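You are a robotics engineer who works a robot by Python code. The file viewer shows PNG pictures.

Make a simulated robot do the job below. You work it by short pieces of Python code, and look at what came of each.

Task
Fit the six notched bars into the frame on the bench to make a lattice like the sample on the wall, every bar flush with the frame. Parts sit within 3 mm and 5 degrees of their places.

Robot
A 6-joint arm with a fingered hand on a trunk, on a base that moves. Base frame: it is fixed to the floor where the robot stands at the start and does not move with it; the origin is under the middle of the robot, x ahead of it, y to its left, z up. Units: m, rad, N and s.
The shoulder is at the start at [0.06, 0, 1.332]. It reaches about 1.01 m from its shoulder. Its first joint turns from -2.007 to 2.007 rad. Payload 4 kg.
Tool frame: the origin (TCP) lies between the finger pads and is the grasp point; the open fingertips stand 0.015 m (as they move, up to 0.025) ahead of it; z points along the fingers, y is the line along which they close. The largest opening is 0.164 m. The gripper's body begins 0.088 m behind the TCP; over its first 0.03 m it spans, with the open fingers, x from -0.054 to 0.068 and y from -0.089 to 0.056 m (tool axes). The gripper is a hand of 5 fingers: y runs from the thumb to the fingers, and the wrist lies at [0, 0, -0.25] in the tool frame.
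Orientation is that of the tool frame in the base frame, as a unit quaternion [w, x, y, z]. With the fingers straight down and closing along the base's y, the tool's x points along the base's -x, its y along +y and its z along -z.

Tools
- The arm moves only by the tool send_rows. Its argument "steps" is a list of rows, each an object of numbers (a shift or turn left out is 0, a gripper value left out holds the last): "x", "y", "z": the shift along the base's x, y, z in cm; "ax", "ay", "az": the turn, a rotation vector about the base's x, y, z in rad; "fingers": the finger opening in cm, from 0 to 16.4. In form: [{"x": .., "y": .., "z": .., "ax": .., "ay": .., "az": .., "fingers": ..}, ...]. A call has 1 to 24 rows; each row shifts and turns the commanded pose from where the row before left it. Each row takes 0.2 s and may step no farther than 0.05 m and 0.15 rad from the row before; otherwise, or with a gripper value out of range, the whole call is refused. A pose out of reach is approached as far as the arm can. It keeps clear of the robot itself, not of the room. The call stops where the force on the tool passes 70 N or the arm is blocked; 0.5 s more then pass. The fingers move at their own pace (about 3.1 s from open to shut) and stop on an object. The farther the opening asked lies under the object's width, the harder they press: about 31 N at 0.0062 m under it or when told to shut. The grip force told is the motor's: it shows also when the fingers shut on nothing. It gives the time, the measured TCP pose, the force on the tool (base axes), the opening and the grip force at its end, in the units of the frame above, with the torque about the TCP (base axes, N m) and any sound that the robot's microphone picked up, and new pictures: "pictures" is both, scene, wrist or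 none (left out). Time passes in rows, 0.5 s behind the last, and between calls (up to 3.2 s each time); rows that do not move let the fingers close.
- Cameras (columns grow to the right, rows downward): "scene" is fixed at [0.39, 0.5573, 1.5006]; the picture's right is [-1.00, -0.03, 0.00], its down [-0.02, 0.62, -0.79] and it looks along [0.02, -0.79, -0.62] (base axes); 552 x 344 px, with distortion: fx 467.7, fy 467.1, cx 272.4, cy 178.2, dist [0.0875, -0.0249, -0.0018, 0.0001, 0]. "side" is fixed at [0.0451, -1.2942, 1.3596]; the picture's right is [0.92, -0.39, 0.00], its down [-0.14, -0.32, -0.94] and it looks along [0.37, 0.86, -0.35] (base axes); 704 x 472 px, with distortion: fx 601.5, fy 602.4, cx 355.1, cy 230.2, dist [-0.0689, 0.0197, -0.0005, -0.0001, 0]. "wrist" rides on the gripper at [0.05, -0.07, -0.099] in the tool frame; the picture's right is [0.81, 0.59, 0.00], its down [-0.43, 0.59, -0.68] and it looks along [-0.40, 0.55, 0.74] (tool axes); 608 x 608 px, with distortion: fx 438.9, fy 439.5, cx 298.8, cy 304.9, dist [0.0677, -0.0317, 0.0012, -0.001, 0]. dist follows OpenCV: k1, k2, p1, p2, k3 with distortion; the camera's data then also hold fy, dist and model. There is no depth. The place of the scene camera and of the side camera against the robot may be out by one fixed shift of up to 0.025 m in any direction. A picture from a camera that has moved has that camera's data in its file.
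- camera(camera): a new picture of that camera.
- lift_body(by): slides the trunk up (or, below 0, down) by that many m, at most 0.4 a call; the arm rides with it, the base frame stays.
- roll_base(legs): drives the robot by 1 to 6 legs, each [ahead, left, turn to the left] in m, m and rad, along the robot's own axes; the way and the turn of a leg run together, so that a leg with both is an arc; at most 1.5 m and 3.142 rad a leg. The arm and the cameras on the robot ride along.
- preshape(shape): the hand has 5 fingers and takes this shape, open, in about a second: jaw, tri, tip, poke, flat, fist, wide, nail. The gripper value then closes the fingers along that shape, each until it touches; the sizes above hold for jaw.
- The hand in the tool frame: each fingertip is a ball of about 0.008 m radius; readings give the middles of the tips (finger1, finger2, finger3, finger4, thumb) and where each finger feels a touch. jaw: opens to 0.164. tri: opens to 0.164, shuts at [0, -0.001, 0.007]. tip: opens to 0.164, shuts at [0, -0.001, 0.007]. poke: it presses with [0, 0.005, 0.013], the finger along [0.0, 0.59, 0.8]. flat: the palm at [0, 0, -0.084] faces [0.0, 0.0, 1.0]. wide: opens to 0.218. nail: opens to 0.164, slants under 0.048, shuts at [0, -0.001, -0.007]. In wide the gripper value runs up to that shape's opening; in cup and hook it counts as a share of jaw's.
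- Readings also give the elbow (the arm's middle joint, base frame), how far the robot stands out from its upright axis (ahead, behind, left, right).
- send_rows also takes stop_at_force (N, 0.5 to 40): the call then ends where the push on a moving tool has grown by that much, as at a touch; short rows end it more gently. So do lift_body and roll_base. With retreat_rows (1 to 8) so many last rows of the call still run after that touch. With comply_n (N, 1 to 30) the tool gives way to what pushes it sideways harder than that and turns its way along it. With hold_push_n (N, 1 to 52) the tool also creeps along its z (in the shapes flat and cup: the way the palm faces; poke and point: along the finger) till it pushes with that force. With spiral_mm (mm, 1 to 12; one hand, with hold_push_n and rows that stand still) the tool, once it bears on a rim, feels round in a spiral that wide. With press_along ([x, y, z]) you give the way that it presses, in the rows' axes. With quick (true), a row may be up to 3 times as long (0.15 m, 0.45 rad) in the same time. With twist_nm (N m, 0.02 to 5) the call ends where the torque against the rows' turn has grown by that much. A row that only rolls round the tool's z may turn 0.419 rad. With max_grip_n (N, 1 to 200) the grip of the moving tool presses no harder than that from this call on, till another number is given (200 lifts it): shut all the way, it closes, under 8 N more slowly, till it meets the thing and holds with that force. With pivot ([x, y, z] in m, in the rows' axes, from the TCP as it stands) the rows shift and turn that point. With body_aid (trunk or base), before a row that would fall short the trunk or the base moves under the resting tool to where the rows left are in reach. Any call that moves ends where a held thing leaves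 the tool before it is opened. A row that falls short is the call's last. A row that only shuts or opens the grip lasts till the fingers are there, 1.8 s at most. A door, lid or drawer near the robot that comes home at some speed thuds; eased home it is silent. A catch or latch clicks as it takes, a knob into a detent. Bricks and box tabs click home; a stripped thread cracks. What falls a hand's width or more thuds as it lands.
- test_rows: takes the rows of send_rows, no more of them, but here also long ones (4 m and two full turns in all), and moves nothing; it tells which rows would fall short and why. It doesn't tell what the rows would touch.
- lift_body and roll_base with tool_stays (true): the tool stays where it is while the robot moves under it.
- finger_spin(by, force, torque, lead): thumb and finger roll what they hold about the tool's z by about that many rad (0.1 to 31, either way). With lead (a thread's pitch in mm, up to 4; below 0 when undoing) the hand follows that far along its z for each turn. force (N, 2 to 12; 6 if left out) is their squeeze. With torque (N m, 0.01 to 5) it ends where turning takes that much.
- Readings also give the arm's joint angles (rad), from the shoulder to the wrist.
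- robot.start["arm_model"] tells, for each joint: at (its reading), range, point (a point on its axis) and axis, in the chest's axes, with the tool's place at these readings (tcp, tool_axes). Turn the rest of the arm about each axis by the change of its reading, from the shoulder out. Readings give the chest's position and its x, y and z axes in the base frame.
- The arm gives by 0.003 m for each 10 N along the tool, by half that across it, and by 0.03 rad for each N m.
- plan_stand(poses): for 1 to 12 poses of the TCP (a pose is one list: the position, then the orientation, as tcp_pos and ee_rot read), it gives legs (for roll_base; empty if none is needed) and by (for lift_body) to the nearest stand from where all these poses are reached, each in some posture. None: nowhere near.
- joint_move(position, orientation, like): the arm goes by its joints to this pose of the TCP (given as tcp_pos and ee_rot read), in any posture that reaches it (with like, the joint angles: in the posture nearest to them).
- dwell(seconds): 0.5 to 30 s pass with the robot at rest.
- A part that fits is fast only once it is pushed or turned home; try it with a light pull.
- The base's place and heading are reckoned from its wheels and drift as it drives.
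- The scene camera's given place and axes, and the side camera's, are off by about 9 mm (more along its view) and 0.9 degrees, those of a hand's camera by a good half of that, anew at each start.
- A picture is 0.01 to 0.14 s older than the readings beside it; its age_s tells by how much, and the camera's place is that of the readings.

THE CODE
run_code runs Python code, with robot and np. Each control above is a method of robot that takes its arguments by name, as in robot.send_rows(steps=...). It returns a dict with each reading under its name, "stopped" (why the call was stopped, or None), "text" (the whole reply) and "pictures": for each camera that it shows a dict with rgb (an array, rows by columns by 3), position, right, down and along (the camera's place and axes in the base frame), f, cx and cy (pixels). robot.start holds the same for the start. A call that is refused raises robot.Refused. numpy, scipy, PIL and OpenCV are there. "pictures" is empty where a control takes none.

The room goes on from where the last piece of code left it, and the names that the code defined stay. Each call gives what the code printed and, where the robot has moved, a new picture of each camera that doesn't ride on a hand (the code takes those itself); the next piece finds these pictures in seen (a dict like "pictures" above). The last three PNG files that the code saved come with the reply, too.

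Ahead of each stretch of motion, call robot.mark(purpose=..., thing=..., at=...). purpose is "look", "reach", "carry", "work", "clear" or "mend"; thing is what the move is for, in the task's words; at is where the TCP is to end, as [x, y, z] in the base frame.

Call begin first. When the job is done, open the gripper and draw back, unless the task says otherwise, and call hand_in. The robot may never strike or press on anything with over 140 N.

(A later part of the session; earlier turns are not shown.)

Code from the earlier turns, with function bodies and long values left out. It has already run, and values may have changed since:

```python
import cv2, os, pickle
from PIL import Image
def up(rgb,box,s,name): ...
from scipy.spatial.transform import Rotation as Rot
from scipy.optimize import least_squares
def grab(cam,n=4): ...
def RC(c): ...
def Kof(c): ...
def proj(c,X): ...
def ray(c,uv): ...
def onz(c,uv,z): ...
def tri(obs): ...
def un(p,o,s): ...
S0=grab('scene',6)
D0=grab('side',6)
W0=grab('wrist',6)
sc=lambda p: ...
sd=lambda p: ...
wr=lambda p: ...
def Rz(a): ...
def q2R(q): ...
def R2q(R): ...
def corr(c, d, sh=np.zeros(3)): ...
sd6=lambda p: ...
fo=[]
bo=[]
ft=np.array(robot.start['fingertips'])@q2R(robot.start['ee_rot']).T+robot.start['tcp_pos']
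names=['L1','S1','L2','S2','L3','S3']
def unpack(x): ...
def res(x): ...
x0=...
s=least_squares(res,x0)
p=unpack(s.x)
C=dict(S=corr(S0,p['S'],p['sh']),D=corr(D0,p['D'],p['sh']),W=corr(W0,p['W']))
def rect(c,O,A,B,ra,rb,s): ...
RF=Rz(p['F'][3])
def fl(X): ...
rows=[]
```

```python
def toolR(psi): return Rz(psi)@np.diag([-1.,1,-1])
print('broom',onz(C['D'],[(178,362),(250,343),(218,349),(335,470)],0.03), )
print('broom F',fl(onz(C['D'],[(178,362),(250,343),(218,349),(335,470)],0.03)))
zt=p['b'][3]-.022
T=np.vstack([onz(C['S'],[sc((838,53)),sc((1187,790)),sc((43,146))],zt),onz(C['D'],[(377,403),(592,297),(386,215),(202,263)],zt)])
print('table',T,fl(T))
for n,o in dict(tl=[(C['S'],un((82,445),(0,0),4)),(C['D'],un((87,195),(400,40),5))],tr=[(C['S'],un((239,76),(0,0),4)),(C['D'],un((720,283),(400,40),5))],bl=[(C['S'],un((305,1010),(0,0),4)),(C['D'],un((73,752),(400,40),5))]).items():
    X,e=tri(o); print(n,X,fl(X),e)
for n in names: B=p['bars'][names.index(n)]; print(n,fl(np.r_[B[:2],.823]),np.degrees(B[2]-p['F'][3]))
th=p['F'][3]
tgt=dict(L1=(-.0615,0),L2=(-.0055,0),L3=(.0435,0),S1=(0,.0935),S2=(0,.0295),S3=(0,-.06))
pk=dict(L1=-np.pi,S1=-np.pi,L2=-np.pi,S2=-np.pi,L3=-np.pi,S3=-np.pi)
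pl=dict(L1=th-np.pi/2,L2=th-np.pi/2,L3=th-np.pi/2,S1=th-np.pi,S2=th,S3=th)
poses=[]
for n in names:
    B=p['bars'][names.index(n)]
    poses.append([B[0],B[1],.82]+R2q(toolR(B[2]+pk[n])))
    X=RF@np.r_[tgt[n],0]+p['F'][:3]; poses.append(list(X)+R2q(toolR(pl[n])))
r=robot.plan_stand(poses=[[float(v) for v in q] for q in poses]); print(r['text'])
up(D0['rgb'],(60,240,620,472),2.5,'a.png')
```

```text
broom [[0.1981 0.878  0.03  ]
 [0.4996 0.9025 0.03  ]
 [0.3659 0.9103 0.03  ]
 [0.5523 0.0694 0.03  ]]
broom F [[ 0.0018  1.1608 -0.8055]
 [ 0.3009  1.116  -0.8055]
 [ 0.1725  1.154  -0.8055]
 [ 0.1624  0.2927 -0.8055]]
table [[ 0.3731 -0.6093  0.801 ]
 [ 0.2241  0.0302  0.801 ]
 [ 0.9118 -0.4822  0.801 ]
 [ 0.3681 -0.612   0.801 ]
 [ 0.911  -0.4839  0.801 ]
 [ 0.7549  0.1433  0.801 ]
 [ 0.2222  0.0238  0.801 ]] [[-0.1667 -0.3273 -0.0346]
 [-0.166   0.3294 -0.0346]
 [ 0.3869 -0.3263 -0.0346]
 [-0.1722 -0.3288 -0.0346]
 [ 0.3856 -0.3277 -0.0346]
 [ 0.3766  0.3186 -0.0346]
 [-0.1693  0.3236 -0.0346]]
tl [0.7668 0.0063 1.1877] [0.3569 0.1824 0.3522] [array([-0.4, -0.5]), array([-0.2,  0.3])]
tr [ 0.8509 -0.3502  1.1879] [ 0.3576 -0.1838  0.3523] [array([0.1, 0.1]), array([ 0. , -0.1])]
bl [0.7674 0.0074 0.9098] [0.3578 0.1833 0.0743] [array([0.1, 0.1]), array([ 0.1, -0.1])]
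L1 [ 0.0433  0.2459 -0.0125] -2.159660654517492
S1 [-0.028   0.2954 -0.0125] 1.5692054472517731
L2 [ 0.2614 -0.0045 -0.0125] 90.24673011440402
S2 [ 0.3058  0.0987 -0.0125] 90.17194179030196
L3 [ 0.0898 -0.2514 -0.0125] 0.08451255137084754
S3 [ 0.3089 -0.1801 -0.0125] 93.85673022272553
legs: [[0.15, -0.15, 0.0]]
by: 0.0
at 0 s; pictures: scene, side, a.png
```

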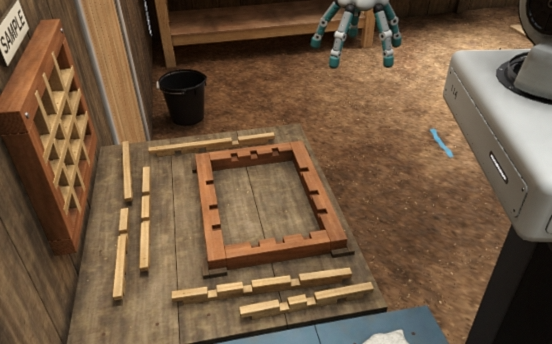

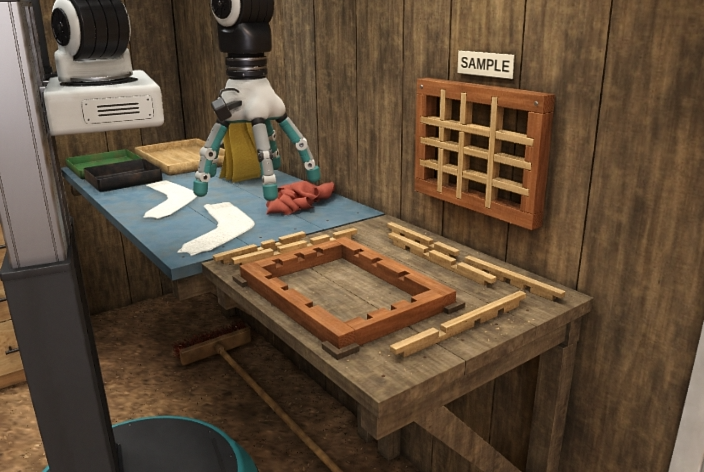

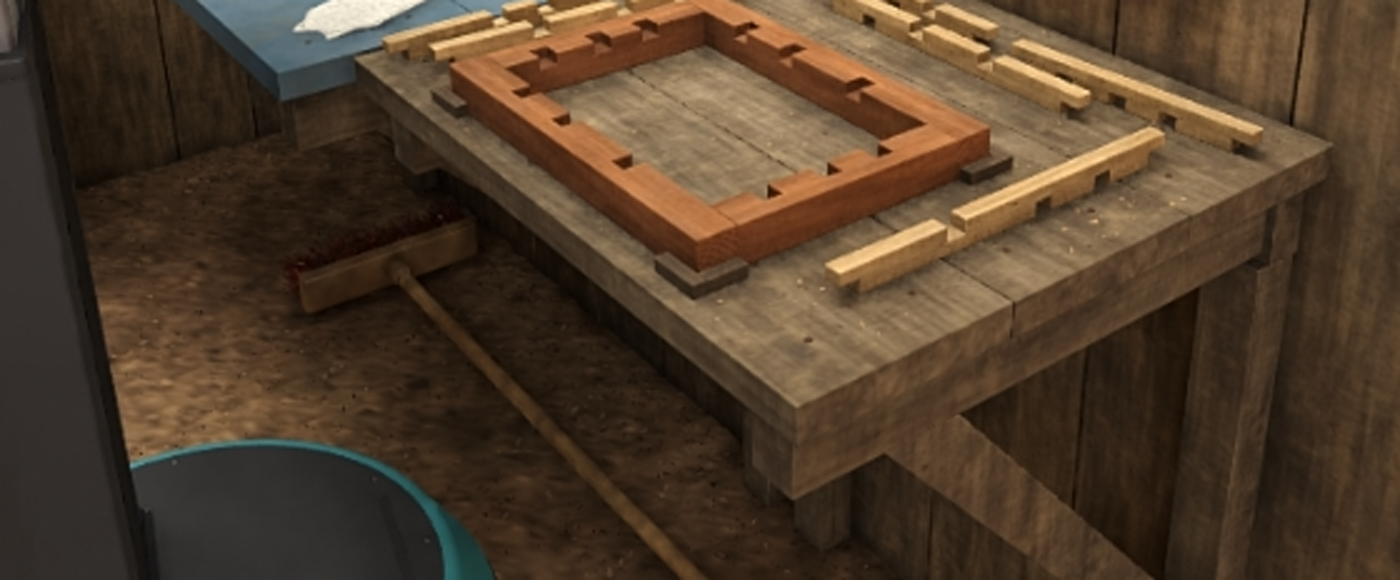

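```python
p0=p
robot.mark(purpose='reach',thing='long bar with three upward notches',at=[0.447,-0.003,0.82])
r=robot.roll_base(legs=[[0.06,-0.22,0.0]]); print(r['text'])
r=robot.preshape(shape='tri'); print(r['text'])
last=r
def wpic(n=3):
    w=grab('wrist',n); w['tcp']=np.array(last['tcp_pos']); w['R']=q2R(last['ee_rot']); w['tips']=np.array(last['fingertips']); return w
W1=wpic()
Image.fromarray(W1['rgb']).save('a.png')
```

```text
t: 2.2
tcp_pos: [0.3211, -0.6253, 1.1115]
ee_rot: [-0.001, -0.001, 1.0, 0.0]
wrist_force: [-0.1, -0.1, -0.4]
wrist_torque: [-0.01, 0.01, 0.02]
finger_gap: 0.164
grasp_force: 0.1
shape: jaw
fingertips: [[0.0851, -0.0288, 0.0067], [0.0528, 0.0731, 0.0075], [-0.0526, 0.0729, 0.0067], [-0.085, -0.0283, 0.007], [0.0003, -0.0899, 0.0075]]
joint angles: [1.112, 0.358, 0.0, 2.089, 0.0, 0.696, -2.683]
elbow: [0.1909, -0.3661, 1.649]
trunk travel left (down, up): [-0.86, 0.13]
robot x, y, heading: [0.061, -0.2231, 0.002]
stands out: [0.356, 0.333, 0.312, 0.502]
chest position: [0.0608, -0.2225, 1.3322]
chest axes: [[1.0, 0.0013, -0.0005], [-0.0013, 1.0, 0.001], [0.0005, -0.001, 1.0]]
t: 3.1
tcp_pos: [0.3211, -0.6226, 1.1119]
ee_rot: [-0.001, -0.001, 1.0, 0.0]
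wrist_force: [0.8, -0.8, 0.1]
wrist_torque: [0.02, 0.02, 0.01]
finger_gap: 0.164
grasp_force: 0.0
shape: tri
fingertips: [[0.1084, -0.0353, -0.0059], [0.0528, 0.0731, 0.0075], [-0.0526, 0.0729, 0.0067], [-0.1086, -0.0353, -0.0064], [0.0003, -0.0899, 0.0075]]
joint angles: [1.112, 0.358, 0.0, 2.089, 0.0, 0.695, -2.683]
elbow: [0.1911, -0.3639, 1.6483]
trunk travel left (down, up): [-0.86, 0.13]
robot x, y, heading: [0.061, -0.223, 0.002]
stands out: [0.38, 0.333, 0.312, 0.501]
chest position: [0.0606, -0.2221, 1.3322]
chest axes: [[1.0, 0.0013, -0.0004], [-0.0013, 1.0, 0.0006], [0.0004, -0.0006, 1.0]]
at 3 s; pictures: scene, side, a.png
```

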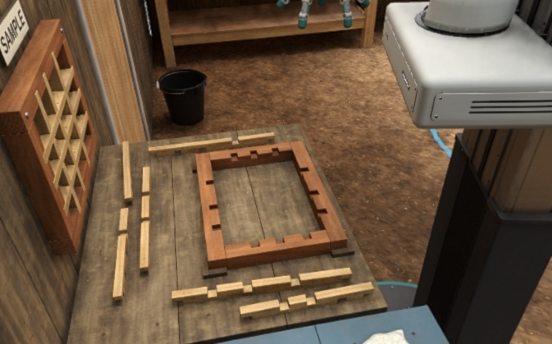

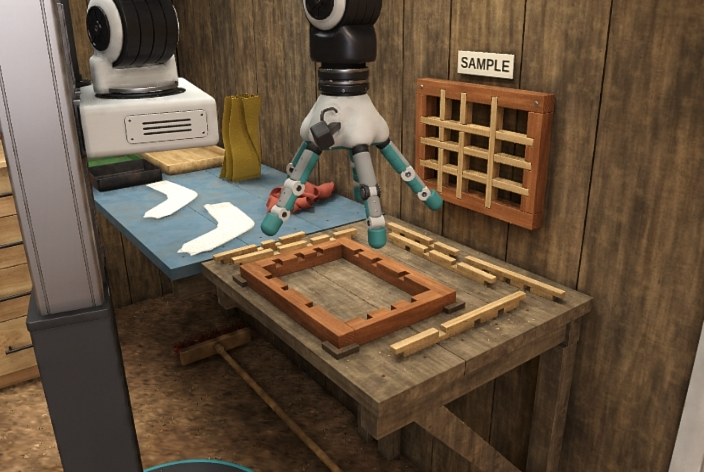

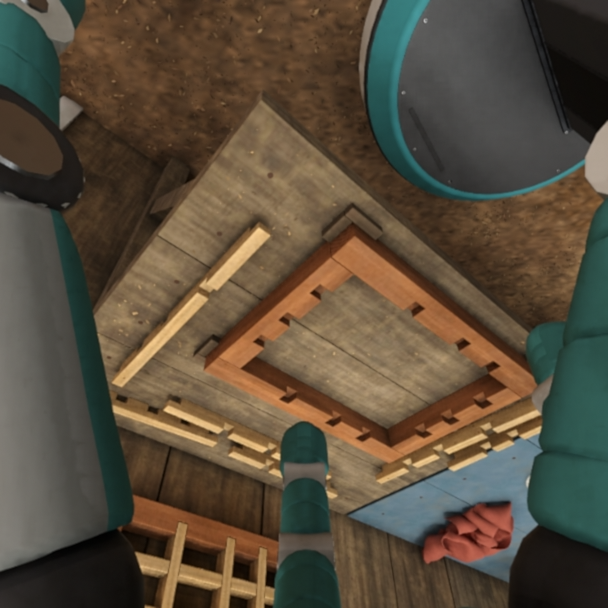

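```python
from scipy.interpolate import PchipInterpolator
cmd=dict(p=np.array(last['tcp_pos']),R=toolR(0.0),g=16.4)
def mkrows(ways,g=None,vmax=.04,wmax=.13,gspan=(0,1),ease=True,nmin=1):
    # ways: list of (pos,R); smooth path from the commanded pose
    P=[cmd['p']]+[np.array(w[0],float) for w in ways]; Rs=[cmd['R']]+[w[1] for w in ways]
    rv=[np.zeros(3)]; seg=[]
    for i in range(1,len(P)):
        d=Rot.from_matrix(Rs[i]@Rs[i-1].T).as_rotvec(); rv.append(d)
        seg.append(max(np.linalg.norm(P[i]-P[i-1])/vmax,np.linalg.norm(d)/wmax,1e-3))
    T=np.r_[0,np.cumsum(seg)]
    f=PchipInterpolator(T,np.array(P)) if len(P)>2 else (lambda t:P[0]+(P[1]-P[0])*t/T[-1])
    def Rat(t):
        i=min(np.searchsorted(T,t,side='right'),len(T)-1); a=(t-T[i-1])/(T[i]-T[i-1])
        return Rot.from_rotvec(rv[i]*a).as_matrix()@Rs[i-1]
    n=max(int(np.ceil(T[-1]))+(1 if ease and T[-1]>1.5 else 0),nmin)
    while True:
        w=np.ones(n)
        if ease and n>2: w[0]=w[-1]=.5
        ts=np.r_[0,np.cumsum(w)]/w.sum()*T[-1]; rows=[]; ok=True
        for k in range(n):
            d=f(ts[k+1])-f(ts[k]); a=Rot.from_matrix(Rat(ts[k+1])@Rat(ts[k]).T).as_rotvec()
            if np.linalg.norm(d)>.0495 or np.linalg.norm(a)>.149: ok=False
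            row=dict(x=float(d[0]*100),y=float(d[1]*100),z=float(d[2]*100),ax=float(a[0]),ay=float(a[1]),az=float(a[2]))
            if g is not None:
                s_=np.clip(((k+1)/n-gspan[0])/(gspan[1]-gspan[0]),0,1)
                if s_>0: row['fingers']=float(cmd['g']+(g-cmd['g'])*s_)
            rows.append(row)
        if ok: return rows
        n+=1
def brief(r):
    R=q2R(r['ee_rot']); e=Rot.from_matrix(R@cmd['R'].T).as_rotvec()
    print('t',r['t'],'stop',r['stopped'],'tcp',r['tcp_pos'],'err mm',np.round((np.array(r['tcp_pos'])-cmd['p'])*1e3,1),'rot err',np.round(e,3),'F',r['wrist_force'],'T',r['wrist_torque'],'gap',r['finger_gap'],'grip',r['grasp_force'],'q',r['joint angles'],'chest z',r['chest position'][2])
    known=['stopped','text','t','tcp_pos','ee_rot','wrist_force','wrist_torque','finger_gap','grasp_force','shape','fingertips','joint angles','elbow','trunk travel left (down, up)','robot x, y, heading','stands out','chest position','chest axes','pictures']
    ex={k:v for k,v in r.items() if k not in known}
    if ex: print('   ',ex)
def go(ways,g=None,extra=[],kw={},**k):
    global last
    rows=mkrows(ways,g,**k)+list(extra)
    for i in range(0,len(rows),24):
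        last=robot.send_rows(steps=rows[i:i+24],**kw)
        if last['stopped']: break
    cmd['p']=np.array(ways[-1][0],float); cmd['R']=ways[-1][1]
    if g is not None: cmd['g']=g
    for e in extra:
        if 'fingers' in e: cmd['g']=e['fingers']
    brief(last)
    if last['stopped']:
        print(last['text']); cmd['p']=np.array(last['tcp_pos']); cmd['R']=q2R(last['ee_rot'])
    return last
rad=np.radians
way=[((.46,-.42,1.02),toolR(rad(-60))),((.48,-.20,.97),toolR(rad(-118))),((.447,-.003,.89),toolR(.1922-np.pi))]
rows=mkrows(way,3.2); print(len(rows)); print(robot.test_rows(steps=rows[:24])['text'])
go(way[:1],g=11); W2=wpic()
go(way[1:2],g=6); W3=wpic()
print(last['fingertips'])
Image.fromarray(np.hstack([W2['rgb'],W3['rgb']])).save('a.png')
```

```text
24
every row is in reach
fingertips at the last pose, as now bent (base frame): [[0.546, 0.052, 0.897], [0.512, -0.065, 0.884], [0.408, -0.085, 0.884], [0.334, 0.01, 0.897], [0.429, 0.085, 0.884]]
t 6.2 stop None tcp [0.4582, -0.421, 1.0214] err mm [-1.8 -1.   1.4] rot err [ 0.003 -0.002 -0.   ] F [0.4, -0.2, 0.8] T [-0.04, 0.01, -0.01] gap 0.1096 grip 0.0 q [0.538, 0.475, 0.0, 2.258, 0.005, 0.407, -1.063] chest z 1.3313
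    {"joints allow a turn about the tool's z of": [4.014, -1.92]}
t 8.5 stop None tcp [0.4783, -0.2011, 0.972] err mm [-1.7 -1.1  2. ] rot err [-0.004  0.002  0.005] F [0.6, 0.7, 0.6] T [0.03, -0.02, 0.06] gap 0.0588 grip 0.0 q [-0.056, 0.578, 0.0, 2.33, -0.012, 0.236, 0.553] chest z 1.3306
    {"joints allow a turn about the tool's z of": [2.443, -3.491]}
[[0.112, -0.0362, -0.0104], [0.0201, 0.0281, 0.0061], [-0.0211, 0.0276, 0.0061], [-0.1115, -0.0373, -0.0111], [-0.0006, -0.0353, 0.0048]]
at 9 s; pictures: scene, side, a.png
```

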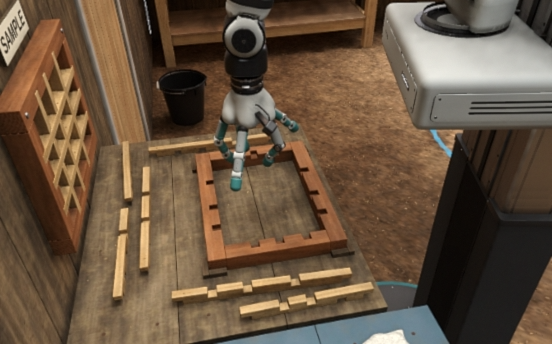

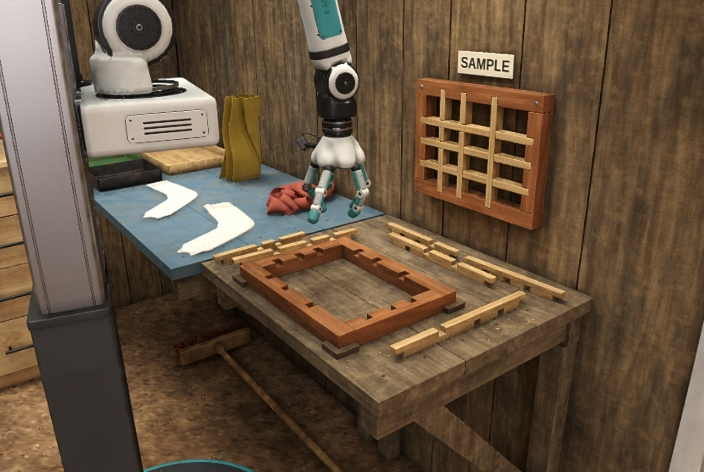

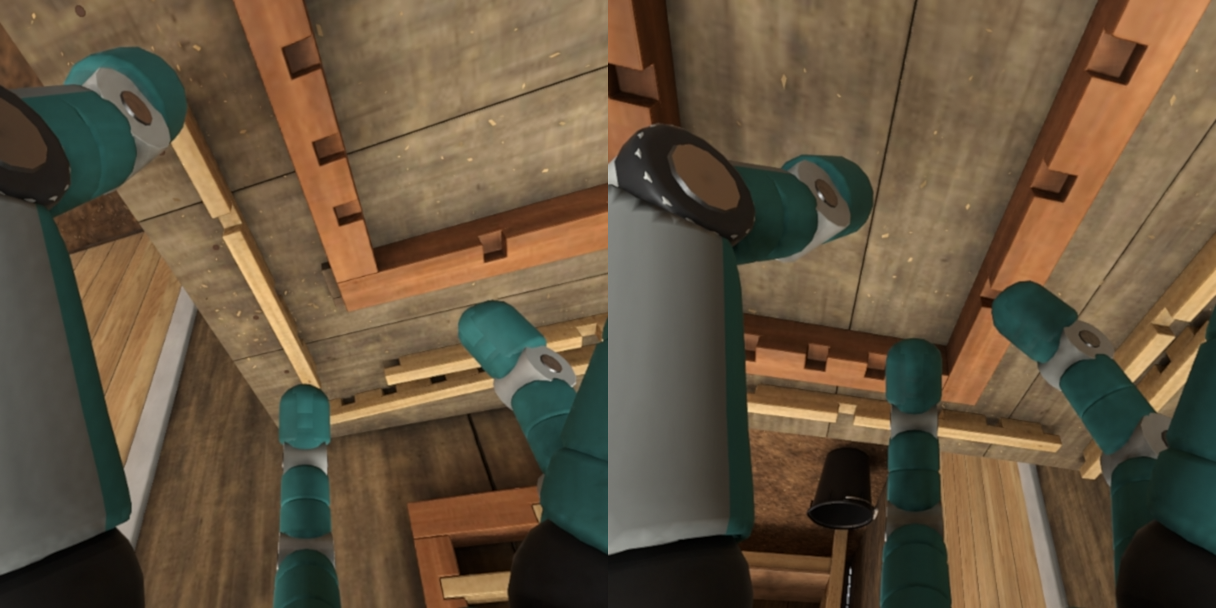

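```python
src=r'''
from scipy.ndimage import map_coordinates, gaussian_filter
from scipy.spatial import cKDTree
GN=['hu','hv','rw','fh','u1','u2','u3','v1','v2','v3','pw','pl','pd','LL','LS','bw','bh','tl','tt','nw','nd','nd2']
PAT=dict(L1='uuu',L2='uud',L3='udd',S1='duu',S2='ddu',S3='ddd')  # along +a (a = +v for long, +u for short)
def bar_geo(n,g):
    G=dict(zip(GN,g)); L=(G['LL'] if n[0]=='L' else G['LS'])/2; c=g[7:10] if n[0]=='L' else g[4:7]
    w=G['bw']/2;h=G['bh'];nw=G['nw']/2
    pr=[(-L,0)];
    for ci,k in zip(c,PAT[n]):
        if k=='u': pr+=[(ci-nw,0),(ci-nw,-G['nd']),(ci+nw,-G['nd']),(ci+nw,0)]
    pr+=[(L,0),(L,-G['tt']),(L-G['tl'],-G['tt']),(L-G['tl'],-h)]
    for ci,k in list(zip(c,PAT[n]))[::-1]:
        if k=='d': pr+=[(ci+nw,-h),(ci+nw,-h+G['nd2']),(ci-nw,-h+G['nd2']),(ci-nw,-h)]
    pr+=[(-L+G['tl'],-h),(-L+G['tl'],-G['tt']),(-L,-G['tt'])]
    E=[]
    for i in range(len(pr)):
        a,b=pr[i],pr[(i+1)%len(pr)]
        E+=[((a[0],w,a[1]),(b[0],w,b[1])),((a[0],-w,a[1]),(b[0],-w,b[1])),((a[0],-w,a[1]),(a[0],w,a[1]))]
    B=[((-L,-w,-G['tt']),(-L+G['tl'],w,0)),((L-G['tl'],-w,-G['tt']),(L,w,0))]; x=-L+G['tl']
    for ci,k in zip(c,PAT[n]):
        B.append(((x,-w,-h),(ci-nw,w,0))); x=ci+nw
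        B.append(((ci-nw,-w,-h),(ci+nw,w,-G['nd'])) if k=='u' else ((ci-nw,-w,-h+G['nd2']),(ci+nw,w,0)))
    B.append(((x,-w,-h),(L-G['tl'],w,0)))
    return np.array(E),np.array(B)
def frame_geo(g):
    G=dict(zip(GN,g)); E=[];B=[]; fh=G['fh'];pw=G['pw']/2;pd=G['pd']
    for ax,(ho,hl,cs) in enumerate([(G['hu'],G['hv'],g[7:10]),(G['hv'],G['hu'],g[4:7])]):
        for s in(-1,1):
            def T(o,l,z): return (s*o,l,z) if ax==0 else (l,s*o,z)
            def box(a,b): a=np.array(T(*a));b=np.array(T(*b)); B.append((np.minimum(a,b),np.maximum(a,b)))
            hi=ho-G['rw']; li=hl-G['rw']; hp=hi+G['pl']
            E.append((T(ho,-hl,0),T(ho,hl,0))); E.append((T(ho,-hl+.04,-fh),T(ho,hl-.04,-fh))); E.append((T(hi,-li,-fh),T(hi,li,-fh)))
            if ax==0:
                for t in(-1,1): E.append((T(hi,t*li,0),T(hi,t*li,-fh))); E.append((T(ho,t*hl,0),T(ho,t*hl,-.018)))
            box((hp,-hl,-fh),(ho,hl,0)); box((hi,-hl,-fh),(hp,hl,-pd)); x=-li; xb=-hl
            for c in cs:
                E.append((T(hi,x,0),T(hi,c-pw,0))); box((hi,xb,-pd),(hp,c-pw,0)); x=xb=c+pw
                for z in(0,-pd):
                    E+=[(T(hi,c-pw,z),T(hp,c-pw,z)),(T(hi,c+pw,z),T(hp,c+pw,z)),(T(hp,c-pw,z),T(hp,c+pw,z))]
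                E+=[(T(hi,c-pw,-pd),T(hi,c+pw,-pd)),(T(hi,c-pw,0),T(hi,c-pw,-pd)),(T(hi,c+pw,0),T(hi,c+pw,-pd))]
            E.append((T(hi,x,0),T(hi,li,0))); box((hi,xb,-pd),(hp,hl,0))
    return np.array(E),np.array(B)
def geo(n,g): return frame_geo(g) if n=='F' else bar_geo(n,g)
def hidden(cp,X,objs,g):
    hid=np.zeros(len(X),bool)
    for n,(R,t) in objs.items():
        B=geo(n,g)[1]; o=(X-t)@R; c=(cp-t)@R; d=c-o; ln=np.linalg.norm(d,axis=1); d=d/ln[:,None]; d[np.abs(d)<1e-9]=1e-9
        t1=(B[None,:,0]-o[:,None])/d[:,None]; t2=(B[None,:,1]-o[:,None])/d[:,None]
        tn=np.maximum(np.minimum(t1,t2).max(2),0); tf=np.minimum(np.maximum(t1,t2).min(2),ln[:,None])
        hid|=((tf-tn)>2e-4).any(1)
    return hid
def samples(c,objs,g,step=2.5):
    out=[];H,Wd=c['rgb'].shape[:2]; Rc=RC(c)
    for n,(R,t) in objs.items():
        E=geo(n,g)[0]@R.T+t
        for i,(a,b) in enumerate(E):
            ts=np.linspace(0,1,41); X=a+(b-a)*ts[:,None]; Y=(X-c['position'])@Rc.T
            ok=(Y[:,2]>.02)&(np.abs(Y[:,0])<.8*Y[:,2])&(np.abs(Y[:,1])<.8*Y[:,2])
            if ok.sum()<2: continue
            ts=ts[ok]; uv=proj(c,X[ok]); cl=np.r_[0,np.cumsum(np.linalg.norm(np.diff(uv,axis=0),axis=1))]
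            k=max(int(cl[-1]/step),1); tt=np.interp((np.arange(k)+.5)/k*cl[-1],cl,ts)
            X=a+(b-a)*tt[:,None]; uv=proj(c,X); d=proj(c,X+(b-a)*1e-4)-uv; d/=np.linalg.norm(d,axis=1)[:,None]+1e-12
            out.append((np.full(k,n,dtype='U2'),np.full(k,i),tt,X,uv,np.c_[-d[:,1],d[:,0]]))
    if not out: return None
    S=[np.concatenate(z) for z in zip(*out)]
    ok=(S[4][:,0]>4)&(S[4][:,0]<Wd-5)&(S[4][:,1]>4)&(S[4][:,1]<H-5); S=[z[ok] for z in S]
    ok=~hidden(c['position'],S[3],objs,g); return [z[ok] for z in S]
def fingermask(c):
    if 'fm' in c: return c['fm']
    im=gaussian_filter(c['rgb'].astype(float),(1,1,0)); R,G,B=im[...,0],im[...,1],im[...,2]
    m=(G>R+2)|((R-B)<.13*R+2)
    m=cv2.morphologyEx(m.astype(np.uint8),cv2.MORPH_OPEN,np.ones((3,3),np.uint8))
    m=cv2.morphologyEx(m,cv2.MORPH_CLOSE,np.ones((9,9),np.uint8))
    return cv2.dilate(m,np.ones((7,7),np.uint8))>0
def measure(c,objs,g,win,only=None,sep=2.5,thr=4,step=2.5):
    S=samples(c,objs,g,step)
    if S is None: return None
    nm,ei,tt,X,uv,nr=S
    key=np.array([hash(a)%1000 for a in nm])*1000+ei
    kd=cKDTree(uv); keep=np.ones(len(uv),bool); lim=np.full(len(uv),float(win))
    pr=kd.query_pairs(max(2*win,sep)+1,output_type='ndarray'); pr=pr[key[pr[:,0]]!=key[pr[:,1]]]
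    for a,b in((0,1),(1,0)):
        dv=uv[pr[:,b]]-uv[pr[:,a]]; dn=np.abs((dv*nr[pr[:,a]]).sum(1)); dl=np.linalg.norm(dv,axis=1); dt=np.sqrt(np.maximum(dl**2-dn**2,0))
        keep[pr[dl<sep,a]]=False
    fm=fingermask(c); keep&=~fm[np.round(uv[:,1]).astype(int),np.round(uv[:,0]).astype(int)]
    if only is not None: keep&=np.isin(nm,only)
    nm,ei,tt,X,uv,nr=[z[keep] for z in S]
    if len(nm)==0: return None
    im=c.get('f32',c['rgb'].astype(np.float32)); ds=np.arange(-win-1.5,win+1.51,.25); tg=np.c_[nr[:,1],-nr[:,0]]
    prof=0
    for o in(-1,0,1):
        Q=uv[:,None]+ds[None,:,None]*nr[:,None]+o*tg[:,None]
        prof=prof+cv2.remap(im,Q[...,0].astype(np.float32),Q[...,1].astype(np.float32),cv2.INTER_CUBIC,borderMode=cv2.BORDER_REPLICATE)/3
    gr=np.linalg.norm(gaussian_filter(prof,(0,2.0,0),order=(0,1,0)),axis=2)*4
    pk=(gr[:,1:-1]>=gr[:,:-2])&(gr[:,1:-1]>gr[:,2:])&(np.abs(ds[1:-1])<=win)
    sc_=np.where(pk,np.sqrt(gr[:,1:-1])*np.exp(-.5*(ds[1:-1]/(.7*win))**2),0); j=sc_.argmax(1)+1; I=np.arange(len(j))
    a,b,cc=gr[I,j-1],gr[I,j],gr[I,j+1]; off=ds[j]+.25*.5*(a-cc)/np.minimum(a-2*b+cc,-1e-6)
    ok=(sc_.max(1)>0)&(b>thr)
    return dict(nm=nm[ok],ei=ei[ok],t=tt[ok],uv=(uv+off[:,None]*nr)[ok],n=nr[ok],w=np.clip(b[ok]/20,.2,1),off=off[ok])
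def mres(c,m,objs,g,Ec=None):
    X=np.zeros((len(m['t']),3))
    for n in np.unique(m['nm']):
        k=m['nm']==n; E=(Ec[n] if Ec else geo(n,g)[0])[m['ei'][k]]; R,t=objs[n]
        X[k]=(E[:,0]+(E[:,1]-E[:,0])*m['t'][k,None])@R.T+t
    return ((proj(c,X)-m['uv'])*m['n']).sum(1)
def overlay(c,objs,g,s=2,box=None,m=None):
    H,Wd=c['rgb'].shape[:2]; x0,y0,x1,y1=box or (0,0,Wd,H)
    im=cv2.resize(c['rgb'][y0:y1,x0:x1],None,fx=s,fy=s,interpolation=cv2.INTER_CUBIC)
    S=samples(c,objs,g,5/s)
    for n,q in zip(S[0],S[4]):
        q=np.round((q-[x0,y0]+.5)*s-.5).astype(int)
        if 0<=q[0]<im.shape[1] and 0<=q[1]<im.shape[0]: cv2.circle(im,(int(q[0]),int(q[1])),1,(0,255,255) if n=='F' else (0,0,255),-1)
    return im
'''
open('model.py','w').write(src); exec(src)
g0=np.array([.1377,.1837,.0345,.035,-.0615,-.0055,.0435,-.060,.0295,.0935,.0165,.018,.011,.333,.243,.0145,.022,.017,.011,.0165,.0115,.0115])
bars0=p0['bars'].copy()
for n in('S2','S3'): bars0[names.index(n),2]+=np.pi
# parameter vector
class Par:
    def __init__(s): s.v={};s.pr={}
    def add(s,k,v,sig=None,mu=None): s.v[k]=np.array(v,float); s.pr[k]=(np.array(v if mu is None else mu,float),None if sig is None else np.broadcast_to(np.array(sig,float),np.shape(v)).copy())
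PP=Par()
z6=np.zeros(6)
PP.add('S',p0['S'],[.006]*3+[.009]*3,z6);PP.add('D',p0['D'],[.006]*3+[.009]*3,z6);PP.add('HE',p0['W'],[.004]*3+[.006]*3,z6);PP.add('sh',p0['sh'],.012,np.zeros(3))
PP.add('F',p0['F'],.05);PP.add('g',g0,.002);PP.add('odo',np.zeros(3),[.004,.004,.005])
for n,b in zip(names,bars0): PP.add(n,b,.05)
IM={}
def addim(k,c,state,kind='W',held=None):
    c['fm']=fingermask(c) if kind in('W','W0') else np.zeros(c['rgb'].shape[:2],bool)
    IM[k]=dict(c=c,kind=kind,state=dict(state),held=held)
    if kind in('W','W0'): PP.add('n'+k,z6,[.0005]*3+[.0015]*3)
state={n:'lie' for n in names}
def camof(k,v):
    I=IM[k]; c=I['c']
    if I['kind'] in'SD':
        return corr(c,v[I['kind']],v['sh'])
    c=corr(c,v['HE']+v['n'+k])
    if I['kind']=='W0':
        R=Rz(v['odo'][2]); c['position']=R@c['position']+np.r_[v['odo'][:2],0]
        for a in('right','down','along'): c[a]=R@c[a]
    return c
def target(n,v):
    g=v['g']; RF=Rz(v['F'][3]); i=int(n[1])-1
    if n[0]=='L': return RF@Rz(np.pi/2),v['F'][:3]+RF@np.array([g[4+i],0,0])
    return RF,v['F'][:3]+RF@np.array([0,g[9-i],0])
def objsof(k,v):
    g=v['g']; o={'F':(Rz(v['F'][3]),v['F'][:3])}
    for n,s in IM[k]['state'].items():
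        if s=='lie': o[n]=(Rz(v[n][2]),np.r_[v[n][:2],v['F'][2]-g[3]+g[16]])
        elif s=='in': o[n]=target(n,v)
        elif s is not None:
            d=v[s]; o[n]=(Rot.from_rotvec(d[3:6]).as_matrix()@REF[s][0],REF[s][1]+d[:3])
    return o
REF={}
def fit(keys,free,wins,only=None,verbose=True,sig=.5):
    for win in wins:
        M={k:measure(camof(k,PP.v),objsof(k,PP.v),PP.v['g'],win if IM[k]['kind'][0]=='W' else min(win,2.),only) for k in keys}
        M={k:m for k,m in M.items() if m is not None}
        for k,m in M.items():
            key=np.array([hash(a)%1000 for a in m['nm']])*1000+m['ei']; _,inv,cnt=np.unique(key,return_inverse=True,return_counts=True)
            m['w']=m['w']/np.sqrt(1+cnt[inv]/10)
        sz=[len(PP.v[f]) for f in free]; ix=np.r_[0,np.cumsum(sz)]
        def setv(x):
            v=dict(PP.v)
            for i,f in enumerate(free): v[f]=x[ix[i]:ix[i+1]]
            return v
        gc={}
        def raw(x):
            v=setv(x); kk=v['g'].tobytes()
            if kk not in gc: gc[kk]={n:geo(n,v['g'])[0] for n in names+['F']}
            r=[mres(camof(k,v),m,objsof(k,v),v['g'],gc[kk]) for k,m in M.items()]
            pr=[(v[f]-PP.pr[f][0])/PP.pr[f][1] for f in free]
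            return np.concatenate(r),np.concatenate(pr),r
        x=np.concatenate([PP.v[f] for f in free]); w0=np.concatenate([m['w'] for m in M.values()])
        r,pr,_=raw(x); J=[]
        for i in range(len(x)):
            x2=x.copy(); x2[i]+=1e-6; r2,p2,_=raw(x2); J.append(np.r_[r2-r,p2-pr]/1e-6)
        J=np.array(J).T; dx=np.zeros(len(x)); n=len(r); cs=max(.4,win/6)
        for it in range(15):
            e=r+J[:n]@dx; w=np.r_[w0/sig/np.sqrt(1+(e/cs)**2),np.ones(len(pr))]
            A=J*w[:,None]; dx=np.linalg.solve(A.T@A,-A.T@(np.r_[r,pr]*w))
        x=x+dx; PP.v.update(setv(x)); cov=np.linalg.inv(A.T@A); sd_=np.sqrt(np.diag(cov))
        rr=raw(x)[2]
        if verbose: print('win',win,{k:(len(e),round(float(np.median(np.abs(e))),2)) for k,e in zip(M,rr)})
    return {f:sd_[ix[i]:ix[i+1]] for i,f in enumerate(free)}
addim('S0',S0,state,'S');addim('D0',D0,state,'D');addim('W0',W0,state,'W0');addim('W1',W1,state);addim('W2',W2,state);addim('W3',W3,state)
def show(keys,name='a.png',s=1.3): Image.fromarray(np.hstack([overlay(camof(k,PP.v),objsof(k,PP.v),PP.v['g'],s) for k in keys])).save(name)
show(['W1','W2','W3'],'a.png',1)
```

```text
at 9 s; pictures: a.png
```

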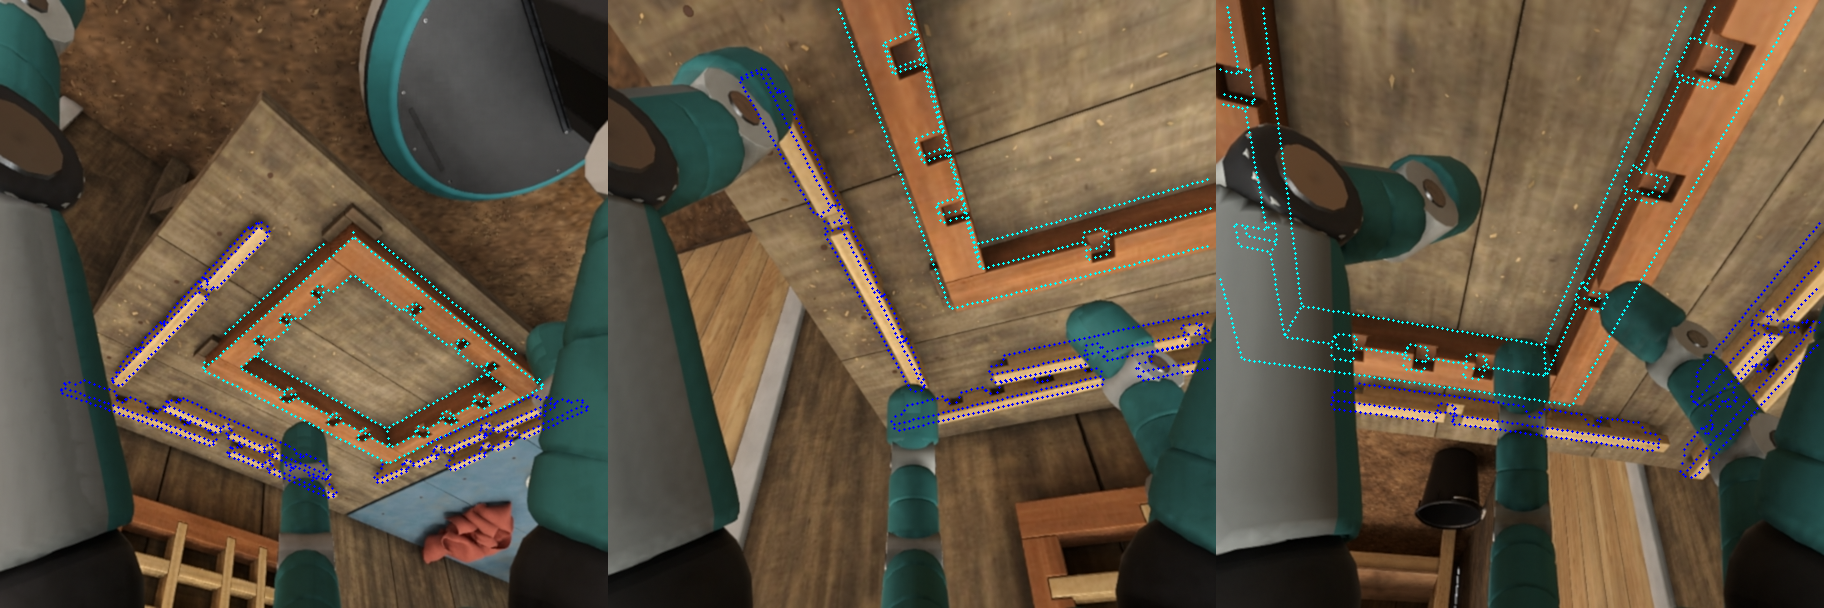

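```python
def pnp(k,pts):
    RF=Rz(PP.v['F'][3]); X=np.array([q[0] for q in pts])@RF.T+PP.v['F'][:3]; uv=np.array([q[1] for q in pts],float)
    def f(x):
        v=dict(PP.v); v['n'+k]=x; return np.r_[(proj(camof(k,v),X)-uv).ravel(),x/.01]
    s=least_squares(f,np.zeros(6)); PP.v['n'+k]=s.x; print(k,s.x,np.round(s.fun[:-6],1))
pnp('W2',[((.1032,-.1492,0),(377,271)),((.1377,-.1837,0),(349,309)),((-.0697,-.1672,0),(281,47)),((-.0532,-.1672,0),(290,79)),((.1212,-.0683,0),(484,261)),((.1212,-.0518,0),(508,255))])
pnp('W3',[((.1032,-.1492,0),(337,376)),((.1377,-.1837,0),(367,405)),((.1212,.0377,0),(540,45)),((.1212,.0213,0),(522,86)),((-.1032,-.0683,0),(50,100)),((-.0138,-.1672,0),(197,367))])
PP.pr['odo']=(np.zeros(3),np.array([.005,.005,.006]))
keys=['S0','D0','W0','W1','W2','W3']
for k in ['W1','W2','W3']:
    sv=PP.pr['n'+k]; PP.pr['n'+k]=(z6,np.full(6,.01)); fit([k],['n'+k],[6,4,3],only=['F']); PP.pr['n'+k]=sv
free=['S','D','HE','sh','F','g','odo']+names+['n'+k for k in keys[2:]]
sd_=fit(keys,free,[3,3,2,2,1.5])
for f in free: print(f,np.round(PP.v[f]*1e3,2),'+-',np.round(sd_[f]*1e3,2))
print(dict(zip(GN,np.round(PP.v['g']*1e3,2))))
show(['W2','W3'],'a.png',1.5)
```

```text
W2 [-0.0012 -0.0029 -0.0013  0.0039  0.0102 -0.0027] [ 1.  -0.5 -1.3  1.1 -0.4  0.5  0.7 -0.6  0.6 -0.3 -0.9 -0. ]
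W3 [-0.0116  0.0992  0.0827 -0.2477 -0.0071  0.0991] [ 17.  -17.1  15.1   6.6   4.1   8.6   1.7   6.3 -13.   22.6 -22.3 -38.3]
win 6 {'W1': (758, 0.21)}
win 4 {'W1': (764, 0.19)}
win 3 {'W1': (760, 0.19)}
win 6 {'W2': (567, 0.3)}
win 4 {'W2': (542, 0.29)}
win 3 {'W2': (542, 0.3)}
win 6 {'W3': (624, 4.62)}
win 4 {'W3': (542, 2.2)}
win 3 {'W3': (500, 4.13)}
win 3 {'S0': (853, 0.16), 'D0': (894, 0.14), 'W0': (1506, 0.17), 'W1': (1404, 0.23), 'W2': (1141, 0.4), 'W3': (1005, 1.48)}
win 3 {'S0': (867, 0.13), 'D0': (924, 0.12), 'W0': (1496, 0.19), 'W1': (1433, 0.22), 'W2': (1191, 0.25), 'W3': (1080, 0.47)}
win 2 {'S0': (865, 0.13), 'D0': (925, 0.12), 'W0': (1498, 0.18), 'W1': (1428, 0.22), 'W2': (1187, 0.22), 'W3': (1004, 0.62)}
win 2 {'S0': (863, 0.12), 'D0': (922, 0.13), 'W0': (1492, 0.16), 'W1': (1428, 0.21), 'W2': (1182, 0.23), 'W3': (952, 0.39)}
win 1.5 {'S0': (859, 0.13), 'D0': (922, 0.12), 'W0': (1485, 0.17), 'W1': (1422, 0.21), 'W2': (1182, 0.22), 'W3': (894, 0.35)}
S [-12.97   0.65 -19.37  -2.56  10.43 -15.94] +- [4.72 4.25 4.43 1.13 2.41 1.9 ]
D [ -5.61  13.77  -9.48   1.54  -9.51 -11.94] +- [4.65 4.2  4.49 0.86 2.47 1.04]
HE [ 7.18  3.98  5.58 -2.83  5.47 -3.39] +- [0.91 2.66 2.84 0.93 1.9  2.02]
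sh [ 7.76 22.5   7.51] +- [4.21 4.14 5.34]
F [ 471.4  -236.8   829.21  224.48] +- [0.82 0.86 3.89 2.54]
g [141.85 186.8   34.84  35.47 -62.72  -5.9   44.82 -60.55  30.62  96.35  17.49  18.48  11.63 340.02 247.13  16.31  23.45  18.13  10.38  17.98  12.24  12.87] +- [0.32 0.42 0.11 0.13 0.19 0.12 0.16 0.19 0.18 0.29 0.1  0.12 0.14 0.85 0.89 0.09 0.11 0.43 0.21 0.21 0.15 0.22]
odo [2.01 2.84 4.09] +- [1.21 1.02 1.74]
L1 [459.11  17.54 183.82] +- [1.4  1.35 2.85]
S1 [377.07  51.24 245.42] +- [1.51 1.5  3.16]
L2 [ 732.86 -182.08 1797.9 ] +- [1.07 0.99 2.76]
S2 [ 754.02  -68.7  4938.14] +- [1.31 1.23 3.28]
L3 [ 616.85 -465.47  223.46] +- [0.57 0.56 2.62]
S3 [ 818.08 -340.95 5001.26] +- [1.01 0.96 3.41]
nW0 [ 0.    0.19 -0.16 -3.07  0.65  0.76] +- [0.5  0.45 0.44 0.92 1.21 1.24]
nW1 [-1.88  1.06  0.16 -1.12  1.53  0.39] +- [0.48 0.43 0.43 0.91 0.98 0.89]
nW2 [ 2.21 -2.49 -2.01 -3.54 -6.63 -1.34] +- [0.43 0.38 0.39 0.97 1.04 0.94]
nW3 [-0.22  1.31  2.09  7.55  4.79 -0.01] +- [0.47 0.44 0.41 1.11 1.13 1.03]
{'hu': np.float64(141.85), 'hv': np.float64(186.8), 'rw': np.float64(34.84), 'fh': np.float64(35.47), 'u1': np.float64(-62.72), 'u2': np.float64(-5.9), 'u3': np.float64(44.82), 'v1': np.float64(-60.55), 'v2': np.float64(30.62), 'v3': np.float64(96.35), 'pw': np.float64(17.49), 'pl': np.float64(18.48), 'pd': np.float64(11.63), 'LL': np.float64(340.02), 'LS': np.float64(247.13), 'bw': np.float64(16.31), 'bh': np.float64(23.45), 'tl': np.float64(18.13), 'tt': np.float64(10.38), 'nw': np.float64(17.98), 'nd': np.float64(12.24), 'nd2': np.float64(12.87)}
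at 9 s; pictures: a.png
```

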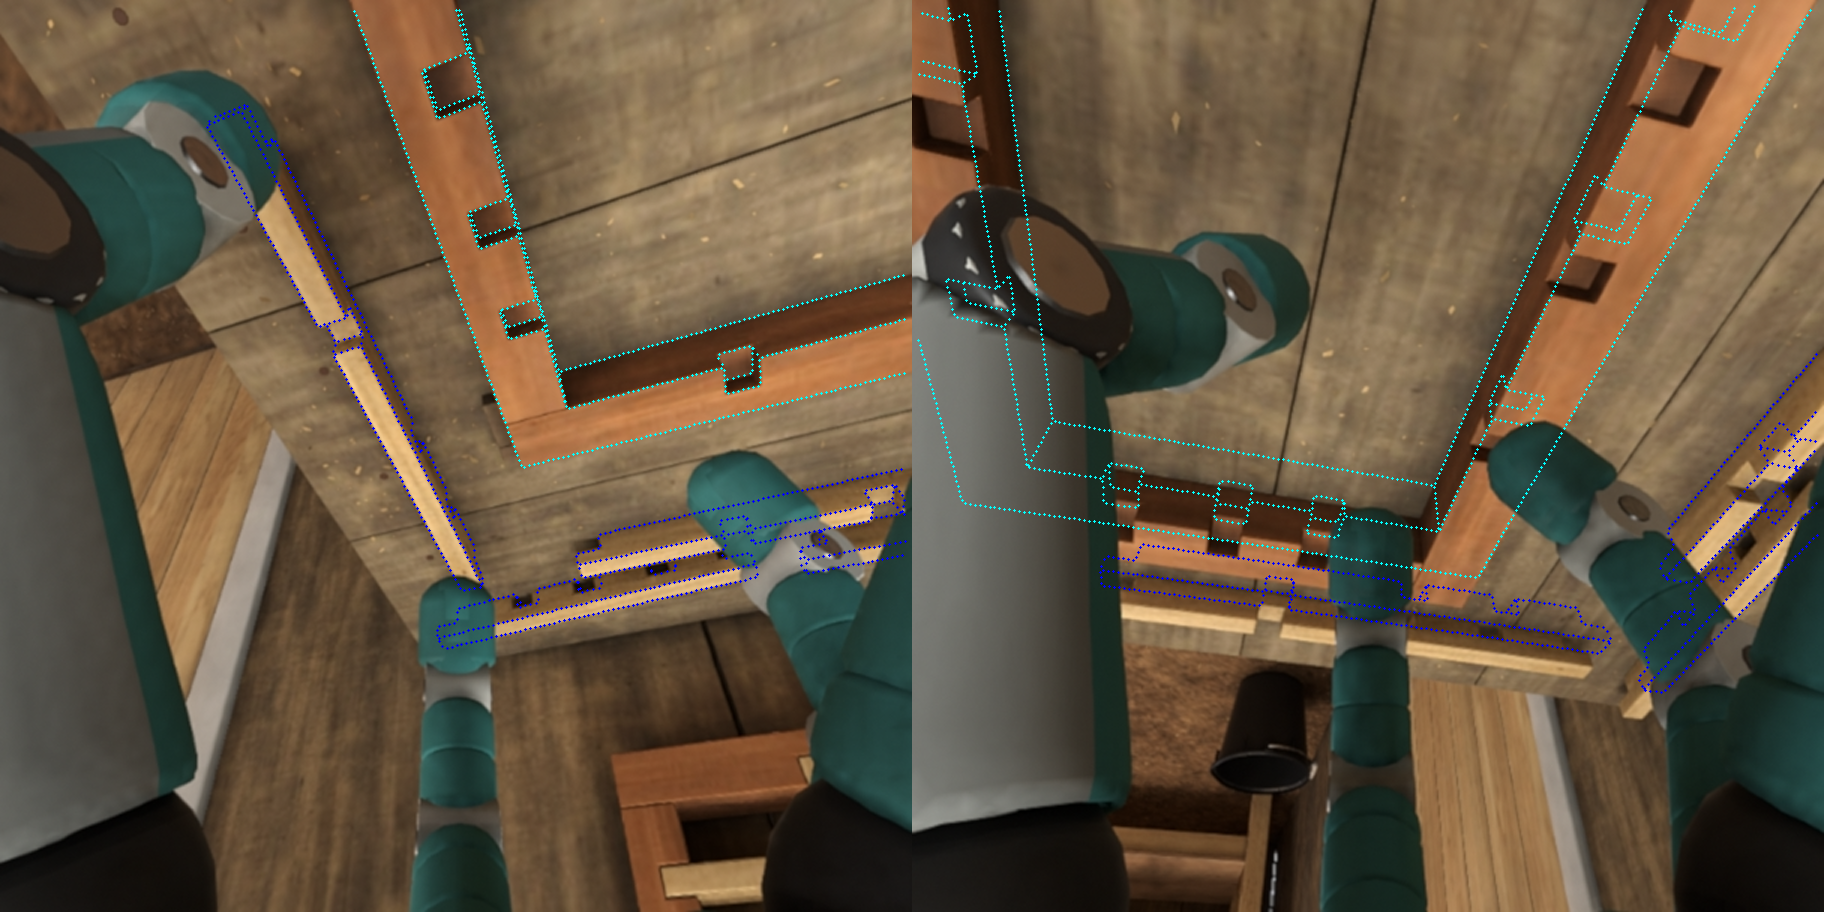

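```python
for k in('S','D','sh','F'): PP.v[k]=p0[k].copy()
PP.v['HE']=p0['W'].copy(); PP.v['g']=g0.copy(); PP.v['odo']=np.zeros(3)
for n,b in zip(names,bars0): PP.v[n]=b.copy()
for k in keys[2:]: PP.v['n'+k]=z6.copy()
pnp('W2',[((.1032,-.1492,0),(377,271)),((.1377,-.1837,0),(349,309)),((-.0697,-.1672,0),(281,47)),((-.0532,-.1672,0),(290,79)),((.1212,-.0683,0),(484,261)),((.1212,-.0518,0),(508,255))])
pnp('W3',[((.1032,-.1492,0),(337,376)),((.1377,-.1837,0),(367,405)),((.1212,.0377,0),(540,45)),((.1212,.0213,0),(522,86)),((-.1032,.0213,0),(50,100)),((-.0138,-.1672,0),(197,367))])
for k in ['W1','W2','W3']:
    sv=PP.pr['n'+k]; PP.pr['n'+k]=(z6,np.full(6,.01)); fit([k],['n'+k],[6,4,3],only=['F']); PP.pr['n'+k]=sv
sd_=fit(keys,free,[3,3,2,2,1.5])
def rep(free,sd_):
    for f in free:
        if f=='g': print(' '.join('%s %.2f'%z for z in zip(GN,PP.v['g']*1e3)))
        else: print(f,np.round(PP.v[f]*1e3,2),'+-',np.round(sd_[f]*1e3,2))
rep(free,sd_)
show(['W2','W3'],'a.png',1.5)
```

```text
W2 [-0.0012 -0.0029 -0.0013  0.0039  0.0102 -0.0027] [ 1.  -0.5 -1.3  1.1 -0.4  0.5  0.7 -0.6  0.6 -0.3 -0.9 -0. ]
W3 [ 0.0136  0.0507  0.0491 -0.1149  0.1426 -0.0466] [ 44.8 -10.2  50.5   0.1 -26.9  30.6 -23.1  28.5 -21.7 -51.   22.1  -5.1]
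win 6 {'W1': (758, 0.21)}
win 4 {'W1': (764, 0.19)}
win 3 {'W1': (760, 0.19)}
win 6 {'W2': (567, 0.3)}
win 4 {'W2': (542, 0.29)}
win 3 {'W2': (542, 0.3)}
win 6 {'W3': (614, 2.59)}
win 4 {'W3': (492, 1.51)}
win 3 {'W3': (435, 1.53)}
win 3 {'S0': (853, 0.1), 'D0': (894, 0.13), 'W0': (1506, 0.16), 'W1': (1404, 0.18), 'W2': (1141, 0.23), 'W3': (734, 8.51)}
win 3 {'S0': (871, 0.1), 'D0': (923, 0.13), 'W0': (1496, 0.16), 'W1': (1437, 0.18), 'W2': (1184, 0.18), 'W3': (1229, 0.32)}
win 2 {'S0': (870, 0.1), 'D0': (925, 0.12), 'W0': (1487, 0.16), 'W1': (1432, 0.18), 'W2': (1182, 0.17), 'W3': (1157, 0.23)}
win 2 {'S0': (870, 0.1), 'D0': (925, 0.12), 'W0': (1486, 0.16), 'W1': (1432, 0.18), 'W2': (1184, 0.18), 'W3': (1151, 0.23)}
win 1.5 {'S0': (870, 0.1), 'D0': (923, 0.12), 'W0': (1475, 0.16), 'W1': (1429, 0.18), 'W2': (1183, 0.18), 'W3': (1109, 0.22)}
S [ -5.15  -3.52  -5.92  -7.33  12.51 -15.1 ] +- [4.65 4.23 4.39 1.02 2.28 1.8 ]
D [ -2.76   6.06   1.53   1.47  -3.   -12.06] +- [4.61 4.18 4.45 0.85 2.41 1.  ]
HE [-0.76  2.1   2.29 -8.05 -0.73 -0.22] +- [0.86 2.65 2.84 0.86 1.87 1.95]
sh [ 9.04 12.35  0.87] +- [4.18 4.11 5.32]
F [ 466.63 -248.6   834.06  227.86] +- [0.74 0.67 3.88 2.44]
hu 139.51 hv 184.52 rw 34.46 fh 34.98 u1 -61.75 u2 -5.83 u3 44.10 v1 -59.91 v2 30.25 v3 95.15 pw 17.28 pl 18.33 pd 11.74 LL 334.96 LS 245.25 bw 15.99 bh 23.23 tl 18.81 tt 10.21 nw 17.49 nd 12.10 nd2 12.79
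odo [0.06 0.83 2.04] +- [1.19 0.99 1.71]
L1 [453.28   2.2  184.89] +- [1.28 1.14 2.72]
S1 [372.29  35.3  246.8 ] +- [1.39 1.27 3.02]
L2 [ 722.96 -194.7  1800.22] +- [0.94 0.85 2.62]
S2 [ 743.17  -82.86 4940.32] +- [1.16 1.08 3.17]
L3 [ 611.24 -473.83  228.66] +- [0.52 0.46 2.55]
S3 [ 808.77 -355.07 5009.52] +- [0.86 0.86 3.  ]
nW0 [ 0.   -0.05  0.07 -0.28 -0.09  0.06] +- [0.5  0.44 0.43 0.88 1.2  1.24]
nW1 [-0.52  0.37 -0.04  1.15  0.33 -0.68] +- [0.47 0.42 0.43 0.87 0.94 0.86]
nW2 [ 0.61 -0.48 -0.71 -0.99 -0.8  -0.02] +- [0.42 0.37 0.38 0.96 1.02 0.91]
nW3 [-0.11  0.2   0.72 -0.38  0.52  0.62] +- [0.47 0.44 0.39 0.95 1.04 0.91]
at 9 s; pictures: a.png
```

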